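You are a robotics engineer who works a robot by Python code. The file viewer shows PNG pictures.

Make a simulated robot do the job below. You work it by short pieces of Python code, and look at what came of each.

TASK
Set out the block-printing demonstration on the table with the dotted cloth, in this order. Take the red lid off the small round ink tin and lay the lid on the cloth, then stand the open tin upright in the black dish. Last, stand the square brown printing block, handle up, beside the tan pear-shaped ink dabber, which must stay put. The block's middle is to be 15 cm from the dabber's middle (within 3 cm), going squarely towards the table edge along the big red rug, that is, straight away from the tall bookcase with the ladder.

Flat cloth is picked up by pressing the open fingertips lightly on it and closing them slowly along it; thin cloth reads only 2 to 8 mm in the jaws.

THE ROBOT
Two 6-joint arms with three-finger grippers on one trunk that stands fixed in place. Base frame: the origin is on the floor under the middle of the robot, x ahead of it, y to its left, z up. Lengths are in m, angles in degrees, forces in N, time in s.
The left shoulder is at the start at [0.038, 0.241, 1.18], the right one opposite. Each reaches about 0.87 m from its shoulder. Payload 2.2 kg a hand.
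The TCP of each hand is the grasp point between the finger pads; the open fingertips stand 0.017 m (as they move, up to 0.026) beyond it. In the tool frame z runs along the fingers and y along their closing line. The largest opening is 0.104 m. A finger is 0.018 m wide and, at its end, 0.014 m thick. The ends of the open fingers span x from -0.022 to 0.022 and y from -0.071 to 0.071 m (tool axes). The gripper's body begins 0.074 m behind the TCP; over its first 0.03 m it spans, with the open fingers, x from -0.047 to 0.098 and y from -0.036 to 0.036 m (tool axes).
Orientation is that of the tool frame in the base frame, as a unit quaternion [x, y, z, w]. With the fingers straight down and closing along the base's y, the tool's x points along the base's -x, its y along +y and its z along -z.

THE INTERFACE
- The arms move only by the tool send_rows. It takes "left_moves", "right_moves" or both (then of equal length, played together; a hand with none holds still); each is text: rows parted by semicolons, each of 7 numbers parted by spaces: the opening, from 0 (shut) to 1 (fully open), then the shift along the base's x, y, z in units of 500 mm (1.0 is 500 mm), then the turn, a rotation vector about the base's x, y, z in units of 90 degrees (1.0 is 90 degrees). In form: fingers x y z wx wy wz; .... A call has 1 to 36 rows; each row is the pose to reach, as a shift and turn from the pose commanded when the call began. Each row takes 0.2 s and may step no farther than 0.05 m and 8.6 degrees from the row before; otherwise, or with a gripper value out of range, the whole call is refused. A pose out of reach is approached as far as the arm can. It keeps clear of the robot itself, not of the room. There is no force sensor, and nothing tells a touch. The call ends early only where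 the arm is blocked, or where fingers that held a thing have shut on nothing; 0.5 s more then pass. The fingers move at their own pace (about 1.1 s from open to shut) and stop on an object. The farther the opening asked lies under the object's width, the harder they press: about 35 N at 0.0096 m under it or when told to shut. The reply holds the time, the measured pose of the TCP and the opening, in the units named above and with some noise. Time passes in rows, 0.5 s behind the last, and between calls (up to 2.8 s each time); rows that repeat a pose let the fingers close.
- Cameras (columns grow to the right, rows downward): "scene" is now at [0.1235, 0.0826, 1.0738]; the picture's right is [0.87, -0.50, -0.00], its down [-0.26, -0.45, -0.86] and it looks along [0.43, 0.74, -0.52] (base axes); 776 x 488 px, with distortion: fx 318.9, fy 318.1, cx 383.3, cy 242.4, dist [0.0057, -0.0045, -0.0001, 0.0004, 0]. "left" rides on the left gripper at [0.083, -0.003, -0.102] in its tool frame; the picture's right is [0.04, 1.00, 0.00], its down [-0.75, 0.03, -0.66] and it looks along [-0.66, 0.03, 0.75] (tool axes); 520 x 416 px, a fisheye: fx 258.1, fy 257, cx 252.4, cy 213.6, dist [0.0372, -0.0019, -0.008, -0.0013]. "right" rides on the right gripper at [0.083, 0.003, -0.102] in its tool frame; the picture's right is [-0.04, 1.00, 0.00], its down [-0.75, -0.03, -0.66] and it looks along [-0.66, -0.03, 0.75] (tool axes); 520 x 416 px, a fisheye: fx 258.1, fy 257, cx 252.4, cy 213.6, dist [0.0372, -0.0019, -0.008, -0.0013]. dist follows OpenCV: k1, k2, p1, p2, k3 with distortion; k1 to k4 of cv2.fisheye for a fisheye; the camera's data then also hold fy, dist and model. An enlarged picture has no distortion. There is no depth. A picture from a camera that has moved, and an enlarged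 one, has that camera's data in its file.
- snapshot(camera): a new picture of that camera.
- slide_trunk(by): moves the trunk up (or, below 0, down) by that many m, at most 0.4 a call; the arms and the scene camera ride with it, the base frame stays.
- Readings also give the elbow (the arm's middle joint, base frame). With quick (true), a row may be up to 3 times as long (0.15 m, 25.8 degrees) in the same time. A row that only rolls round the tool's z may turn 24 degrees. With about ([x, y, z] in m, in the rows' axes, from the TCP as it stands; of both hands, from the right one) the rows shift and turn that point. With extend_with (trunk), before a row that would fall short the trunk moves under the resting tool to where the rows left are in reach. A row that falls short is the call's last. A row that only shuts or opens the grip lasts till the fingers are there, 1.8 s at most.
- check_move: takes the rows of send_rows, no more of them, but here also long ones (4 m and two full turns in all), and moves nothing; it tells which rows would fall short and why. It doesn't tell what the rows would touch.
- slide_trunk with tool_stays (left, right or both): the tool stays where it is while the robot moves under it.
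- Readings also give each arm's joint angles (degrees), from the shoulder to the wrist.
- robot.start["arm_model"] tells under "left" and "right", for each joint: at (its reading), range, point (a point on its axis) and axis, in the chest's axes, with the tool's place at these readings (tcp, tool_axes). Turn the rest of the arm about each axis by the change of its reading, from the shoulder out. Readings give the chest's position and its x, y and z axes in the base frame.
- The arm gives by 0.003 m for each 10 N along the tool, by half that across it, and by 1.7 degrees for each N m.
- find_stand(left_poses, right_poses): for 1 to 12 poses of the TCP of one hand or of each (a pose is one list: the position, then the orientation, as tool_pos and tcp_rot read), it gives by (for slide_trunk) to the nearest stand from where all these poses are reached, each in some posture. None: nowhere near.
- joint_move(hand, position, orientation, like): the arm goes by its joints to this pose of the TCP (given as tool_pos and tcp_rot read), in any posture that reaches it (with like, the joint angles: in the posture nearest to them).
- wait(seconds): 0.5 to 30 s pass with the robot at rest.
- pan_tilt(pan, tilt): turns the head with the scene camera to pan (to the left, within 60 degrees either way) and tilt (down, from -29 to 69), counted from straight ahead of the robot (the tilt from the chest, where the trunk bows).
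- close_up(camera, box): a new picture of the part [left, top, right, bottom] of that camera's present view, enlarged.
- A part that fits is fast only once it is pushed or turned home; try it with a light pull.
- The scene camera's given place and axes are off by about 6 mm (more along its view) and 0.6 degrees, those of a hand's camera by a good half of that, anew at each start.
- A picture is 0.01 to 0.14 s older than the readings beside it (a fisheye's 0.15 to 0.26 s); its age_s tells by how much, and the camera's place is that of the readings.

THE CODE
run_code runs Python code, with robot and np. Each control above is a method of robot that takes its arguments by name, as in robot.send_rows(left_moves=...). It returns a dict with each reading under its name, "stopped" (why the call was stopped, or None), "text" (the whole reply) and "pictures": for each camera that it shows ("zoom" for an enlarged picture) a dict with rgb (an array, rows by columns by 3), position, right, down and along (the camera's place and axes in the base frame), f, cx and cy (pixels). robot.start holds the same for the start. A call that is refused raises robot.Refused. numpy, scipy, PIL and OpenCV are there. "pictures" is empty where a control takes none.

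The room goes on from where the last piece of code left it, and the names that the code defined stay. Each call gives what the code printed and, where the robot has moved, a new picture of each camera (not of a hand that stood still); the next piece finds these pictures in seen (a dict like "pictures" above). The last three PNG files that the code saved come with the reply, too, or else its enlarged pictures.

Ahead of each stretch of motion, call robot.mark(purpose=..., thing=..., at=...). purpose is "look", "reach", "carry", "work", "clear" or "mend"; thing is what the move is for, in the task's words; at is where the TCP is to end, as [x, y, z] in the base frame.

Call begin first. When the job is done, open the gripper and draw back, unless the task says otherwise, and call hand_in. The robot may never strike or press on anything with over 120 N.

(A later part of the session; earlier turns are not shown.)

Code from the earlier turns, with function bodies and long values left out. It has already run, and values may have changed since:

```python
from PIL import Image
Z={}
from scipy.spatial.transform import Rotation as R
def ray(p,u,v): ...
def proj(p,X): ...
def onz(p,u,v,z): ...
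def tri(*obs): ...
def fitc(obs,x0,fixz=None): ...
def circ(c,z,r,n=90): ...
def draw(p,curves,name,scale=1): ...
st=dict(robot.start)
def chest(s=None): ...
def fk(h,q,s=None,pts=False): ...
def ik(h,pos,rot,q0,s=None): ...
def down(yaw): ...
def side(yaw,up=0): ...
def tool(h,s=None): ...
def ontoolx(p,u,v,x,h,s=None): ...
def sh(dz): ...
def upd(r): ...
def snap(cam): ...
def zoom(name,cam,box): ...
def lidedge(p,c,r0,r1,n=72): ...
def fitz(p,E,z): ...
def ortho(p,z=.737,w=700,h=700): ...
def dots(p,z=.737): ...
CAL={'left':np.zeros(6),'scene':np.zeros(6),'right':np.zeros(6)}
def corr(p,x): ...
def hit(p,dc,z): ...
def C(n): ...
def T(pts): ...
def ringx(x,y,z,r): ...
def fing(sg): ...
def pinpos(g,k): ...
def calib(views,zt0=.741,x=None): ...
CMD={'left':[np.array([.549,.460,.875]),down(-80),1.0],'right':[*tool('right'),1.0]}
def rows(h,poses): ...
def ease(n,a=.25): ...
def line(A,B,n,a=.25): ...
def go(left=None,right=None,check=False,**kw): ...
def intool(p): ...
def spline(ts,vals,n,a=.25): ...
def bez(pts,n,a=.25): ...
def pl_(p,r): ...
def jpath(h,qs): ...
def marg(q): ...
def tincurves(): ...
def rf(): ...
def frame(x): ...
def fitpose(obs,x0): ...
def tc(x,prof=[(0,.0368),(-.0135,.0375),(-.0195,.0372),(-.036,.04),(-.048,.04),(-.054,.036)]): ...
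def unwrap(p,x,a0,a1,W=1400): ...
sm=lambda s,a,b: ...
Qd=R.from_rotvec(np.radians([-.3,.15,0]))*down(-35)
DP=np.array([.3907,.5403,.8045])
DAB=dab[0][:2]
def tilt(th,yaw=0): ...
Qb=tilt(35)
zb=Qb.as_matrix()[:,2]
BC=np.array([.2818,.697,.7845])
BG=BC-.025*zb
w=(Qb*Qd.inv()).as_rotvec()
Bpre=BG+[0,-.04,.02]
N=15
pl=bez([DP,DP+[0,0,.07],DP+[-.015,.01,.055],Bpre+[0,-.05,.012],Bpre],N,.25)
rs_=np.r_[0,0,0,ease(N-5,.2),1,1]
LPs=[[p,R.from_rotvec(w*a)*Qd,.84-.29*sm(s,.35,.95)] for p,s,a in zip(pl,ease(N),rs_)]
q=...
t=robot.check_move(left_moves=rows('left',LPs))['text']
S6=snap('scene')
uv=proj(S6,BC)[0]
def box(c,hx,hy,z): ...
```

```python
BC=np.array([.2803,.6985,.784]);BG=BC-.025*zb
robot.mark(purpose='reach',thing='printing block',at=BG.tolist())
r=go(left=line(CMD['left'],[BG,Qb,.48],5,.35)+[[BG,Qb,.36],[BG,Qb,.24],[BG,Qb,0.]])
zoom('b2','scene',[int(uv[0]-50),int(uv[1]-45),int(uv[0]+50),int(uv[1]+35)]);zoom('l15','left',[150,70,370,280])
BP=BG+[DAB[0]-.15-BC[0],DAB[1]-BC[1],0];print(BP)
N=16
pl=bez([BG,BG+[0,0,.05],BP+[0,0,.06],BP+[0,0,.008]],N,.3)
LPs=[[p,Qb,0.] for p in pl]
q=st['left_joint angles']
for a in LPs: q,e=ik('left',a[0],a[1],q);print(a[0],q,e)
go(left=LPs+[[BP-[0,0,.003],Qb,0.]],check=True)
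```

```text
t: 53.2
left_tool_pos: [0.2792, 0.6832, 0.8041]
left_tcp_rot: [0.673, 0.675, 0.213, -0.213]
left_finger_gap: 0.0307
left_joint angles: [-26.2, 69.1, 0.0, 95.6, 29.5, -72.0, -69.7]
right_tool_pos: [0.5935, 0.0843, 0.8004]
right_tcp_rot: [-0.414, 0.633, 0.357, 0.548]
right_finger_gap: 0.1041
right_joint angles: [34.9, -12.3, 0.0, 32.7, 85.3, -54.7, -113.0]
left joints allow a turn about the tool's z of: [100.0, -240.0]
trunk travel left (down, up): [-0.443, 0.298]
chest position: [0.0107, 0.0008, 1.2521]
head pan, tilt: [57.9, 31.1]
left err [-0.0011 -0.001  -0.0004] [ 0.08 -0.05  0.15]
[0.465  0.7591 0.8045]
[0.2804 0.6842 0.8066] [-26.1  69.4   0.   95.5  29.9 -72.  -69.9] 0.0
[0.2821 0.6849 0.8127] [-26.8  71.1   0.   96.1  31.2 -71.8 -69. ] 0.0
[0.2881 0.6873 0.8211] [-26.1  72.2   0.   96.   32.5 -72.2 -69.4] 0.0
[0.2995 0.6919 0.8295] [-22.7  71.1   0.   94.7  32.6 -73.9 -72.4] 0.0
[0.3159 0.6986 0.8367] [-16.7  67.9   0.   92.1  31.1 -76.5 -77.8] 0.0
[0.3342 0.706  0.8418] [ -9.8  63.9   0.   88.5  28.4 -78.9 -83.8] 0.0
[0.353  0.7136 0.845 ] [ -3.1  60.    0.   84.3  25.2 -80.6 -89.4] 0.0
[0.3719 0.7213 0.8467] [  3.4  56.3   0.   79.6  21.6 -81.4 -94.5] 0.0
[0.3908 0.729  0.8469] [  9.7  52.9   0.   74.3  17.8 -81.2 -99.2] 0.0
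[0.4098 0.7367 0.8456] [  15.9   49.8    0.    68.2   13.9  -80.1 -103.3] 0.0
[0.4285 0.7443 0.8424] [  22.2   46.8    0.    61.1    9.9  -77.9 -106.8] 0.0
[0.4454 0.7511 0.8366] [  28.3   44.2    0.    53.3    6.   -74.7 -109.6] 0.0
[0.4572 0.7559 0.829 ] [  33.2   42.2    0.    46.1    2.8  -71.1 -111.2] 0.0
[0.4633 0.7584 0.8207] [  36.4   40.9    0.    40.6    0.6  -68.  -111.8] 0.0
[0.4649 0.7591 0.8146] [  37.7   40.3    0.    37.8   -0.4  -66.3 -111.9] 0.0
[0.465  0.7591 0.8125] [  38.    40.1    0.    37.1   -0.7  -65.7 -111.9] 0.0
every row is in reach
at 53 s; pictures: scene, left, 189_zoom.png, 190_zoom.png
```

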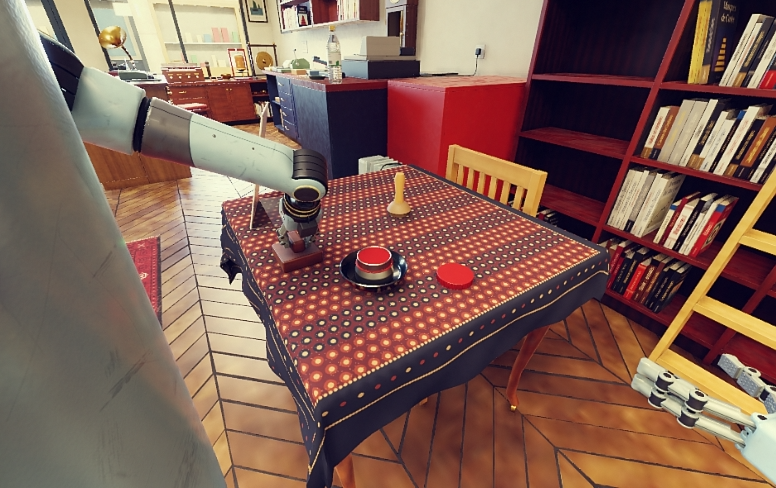

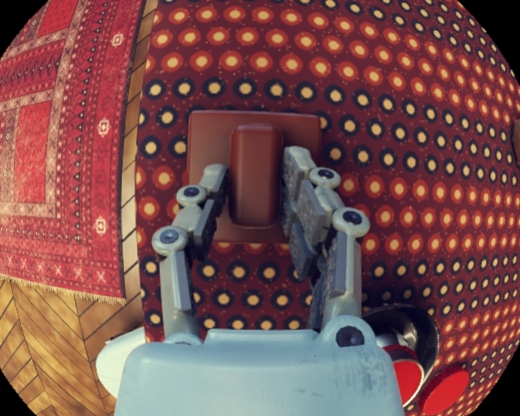

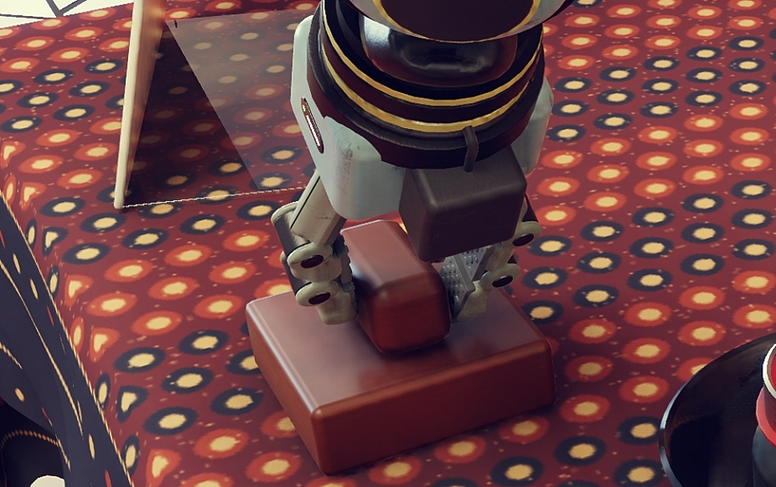

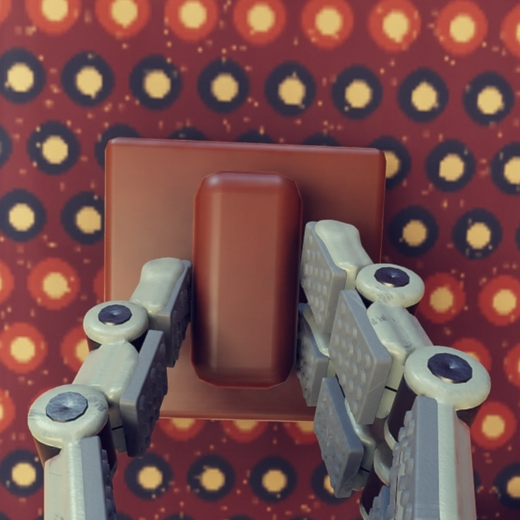

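```python
robot.mark(purpose='carry',thing='printing block',at=BP.tolist())
r=go(left=LPs)
S7=snap('scene');L7=snap('left')
zoom('b3','scene',[315,160,430,250]);zoom('l16','left',[150,70,370,280])
```

```text
t: 56.8
left_tool_pos: [0.4643, 0.7603, 0.8123]
left_tcp_rot: [0.675, 0.674, 0.213, -0.212]
left_finger_gap: 0.0307
left_joint angles: [38.0, 40.2, 0.0, 37.2, -0.5, -65.8, -112.0]
right_tool_pos: [0.5936, 0.0845, 0.8003]
right_tcp_rot: [-0.414, 0.634, 0.357, 0.548]
right_finger_gap: 0.104
right_joint angles: [34.9, -12.3, 0.0, 32.7, 85.3, -54.7, -113.0]
left joints allow a turn about the tool's z of: [60.0, -280.0]
trunk travel left (down, up): [-0.443, 0.298]
chest position: [0.0109, 0.0009, 1.2521]
head pan, tilt: [57.9, 31.1]
left err [-0.0007  0.0012 -0.0002] [-0.03 -0.05 -0.1 ]
at 57 s; pictures: scene, left, 196_zoom.png, 197_zoom.png
```

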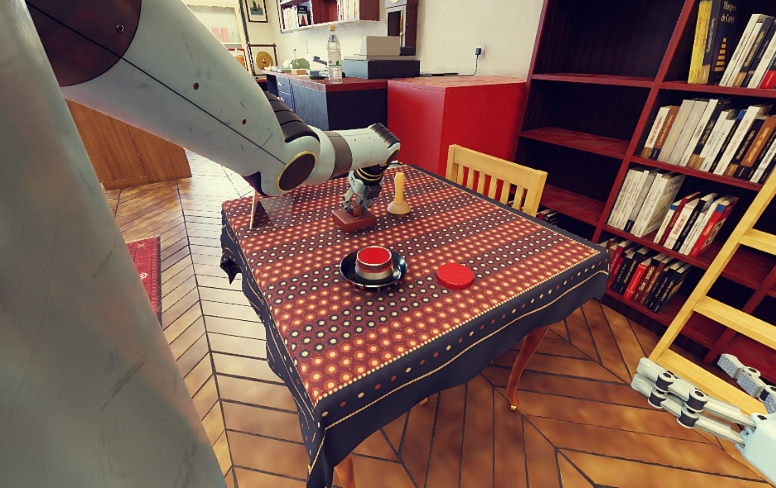

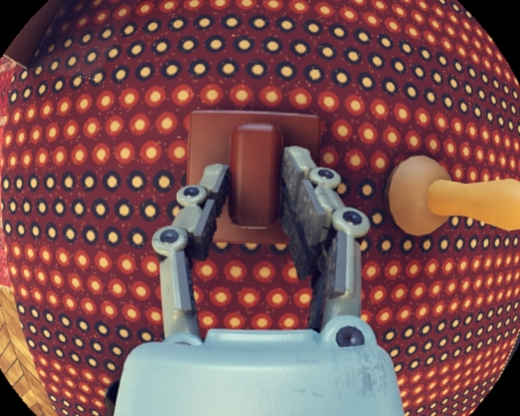

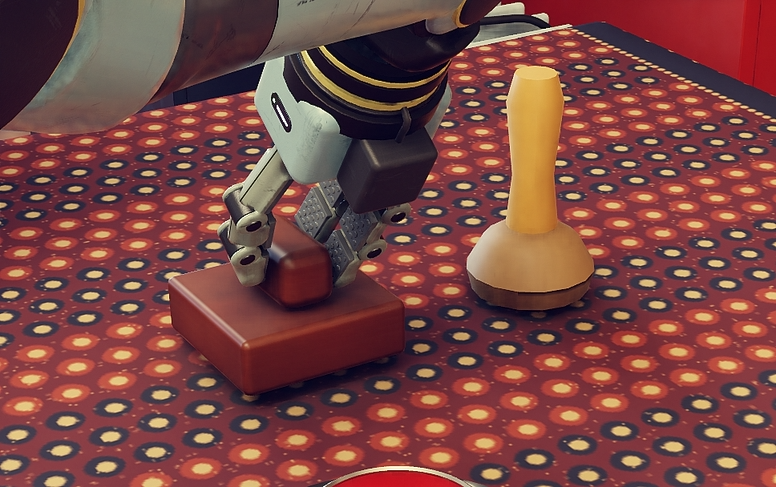

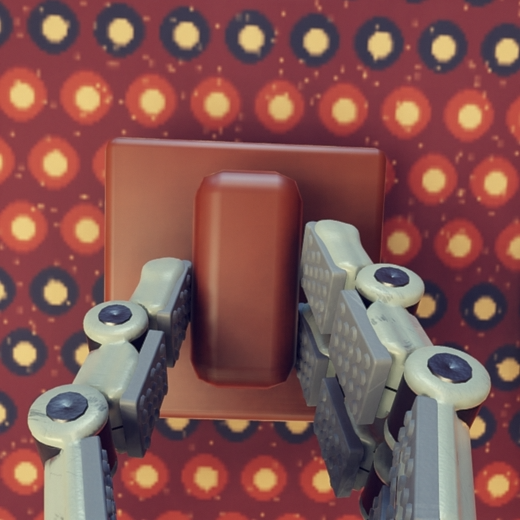

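```python
l16=corr(Z['l16'],CAL['left']);c7=corr(L7,CAL['left'])
bc=np.mean([onz(l16,*uv,.775) for uv in[(106,137),(387,148),(377,423),(104,416)]],0)
dc=fitz(c7,[(389,190),(394,170),(410,157),(428,156),(445,170),(392,212),(405,231),(422,236),(440,227)],.754)[0]
print(bc,dc,bc[:2]-dc[:2])
assert np.linalg.norm(bc[:2]-dc[:2]-[-.15,0])<.008
Bd=BP+[0,-.001,-.0015]
r=go(left=line(CMD['left'],[Bd,Qb,0.],3,.35))
Bend=np.array([.43,.64,.92])
robot.mark(purpose='clear',thing='printing block',at=Bend.tolist())
N=10
pl=bez([Bd,Bd-.07*zb,Bend],N,.35)
ps=[[Bd,Qb,.32],[Bd,Qb,.52]]+[[p,Qb,.52+.48*sm(s,0,.9)] for p,s in zip(pl,ease(N,.35))]
t=robot.check_move(left_moves=rows('left',ps))['text'];print(t);assert 'every row' in t
r=go(left=ps)
S8=snap('scene');L8=snap('left')
zoom('e1','scene',[315,160,430,250]);zoom('e2','scene',[325,220,490,310]);zoom('e3','left',[190,20,440,170])
```

```text
[0.4661 0.775  0.775 ] [0.6116 0.769  0.0354] [-0.1455  0.006 ]
t: 57.6
left_tool_pos: [0.4654, 0.7587, 0.8047]
left_tcp_rot: [0.674, 0.674, 0.214, -0.212]
left_finger_gap: 0.0307
left_joint angles: [38.9, 39.6, 0.0, 34.5, -1.6, -63.8, -111.6]
right_tool_pos: [0.5934, 0.084, 0.8007]
right_tcp_rot: [-0.414, 0.633, 0.357, 0.548]
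right_finger_gap: 0.1042
right_joint angles: [34.9, -12.3, 0.0, 32.7, 85.3, -54.7, -113.0]
left joints allow a turn about the tool's z of: [60.0, -280.0]
trunk travel left (down, up): [-0.443, 0.298]
chest position: [0.0105, 0.0002, 1.2522]
head pan, tilt: [57.9, 31.1]
left err [0.0004 0.0006 0.0017] [ 0.08 -0.15 -0.05]
every row is in reach
t: 60.9
left_tool_pos: [0.4282, 0.6403, 0.9198]
left_tcp_rot: [0.674, 0.676, 0.212, -0.21]
left_finger_gap: 0.1035
left_joint angles: [16.7, 47.8, 0.0, 89.7, 12.1, -101.7, -98.3]
right_tool_pos: [0.5936, 0.0842, 0.8003]
right_tcp_rot: [-0.414, 0.634, 0.357, 0.548]
right_finger_gap: 0.1042
right_joint angles: [34.9, -12.3, 0.0, 32.7, 85.3, -54.7, -113.0]
left joints allow a turn about the tool's z of: [70.0, -270.0]
trunk travel left (down, up): [-0.443, 0.298]
chest position: [0.0109, 0.0006, 1.2521]
head pan, tilt: [57.9, 31.1]
left err [-0.0018  0.0003 -0.0002] [-0.28 -0.2   0.11]
at 61 s; pictures: scene, left, 204_zoom.png, 205_zoom.png, 206_zoom.png
```

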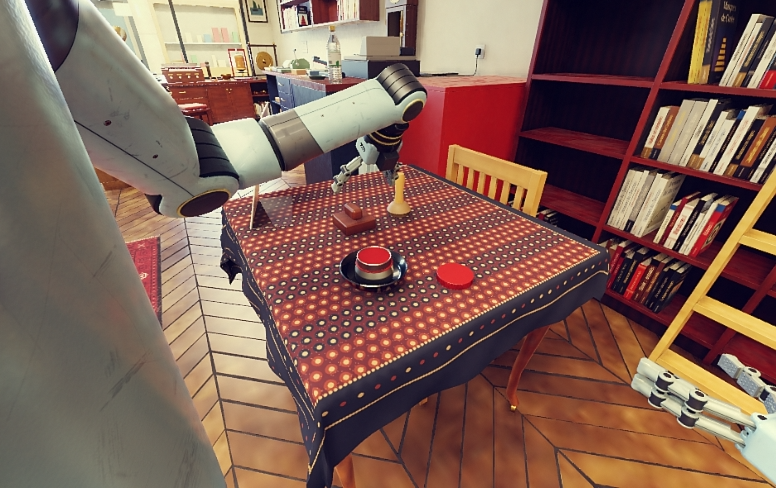

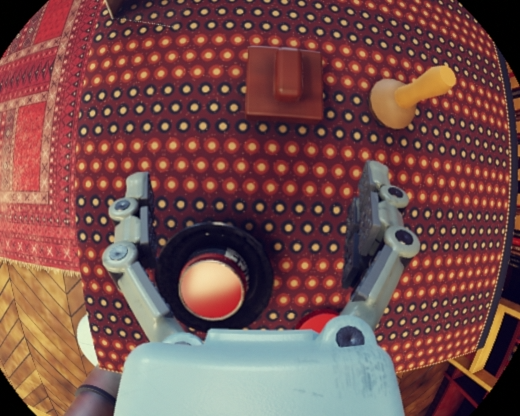

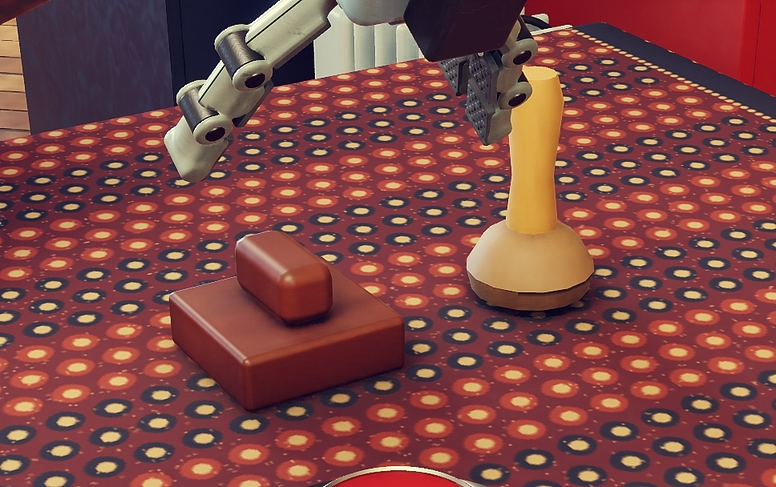

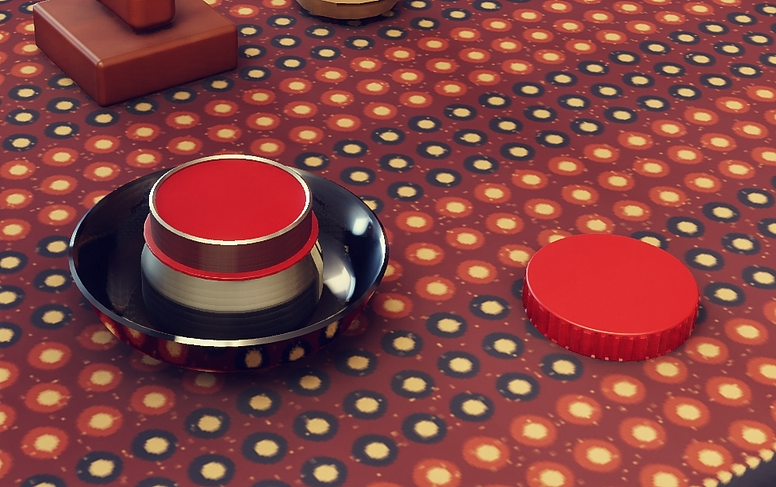

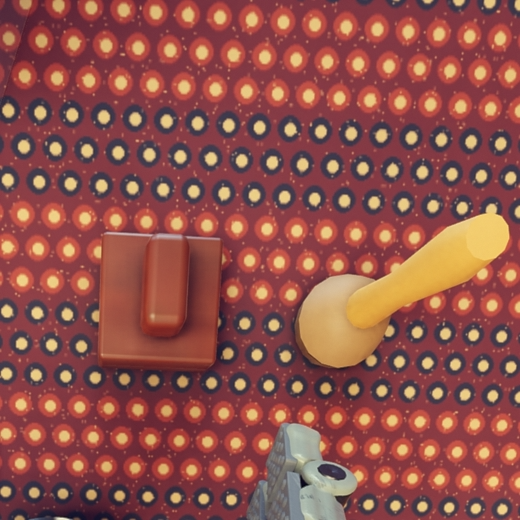

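```python
e3=corr(Z['e3'],CAL['left'])
bc=np.mean([onz(e3,*uv,.767) for uv in[(102,232),(222,237),(215,364),(99,359)]],0)
dc=fitz(e3,[(299,323),(308,293),(335,276),(362,276),(306,352),(332,367),(360,361),(382,340)],.754)[0]
print(bc,dc,bc[:2]-dc[:2],np.linalg.norm(bc[:2]-dc[:2]),onz(e3,487,237,.86))
```

```text
[0.4649 0.7722 0.767 ] [0.6103 0.7678 0.0346] [-0.1454  0.0044] 0.14544918979754792 [0.6129 0.7691 0.86  ]
at 61 s; pictures: none, as the robot has not moved
```

Request:
hand_in()

```text
Handed in.
```

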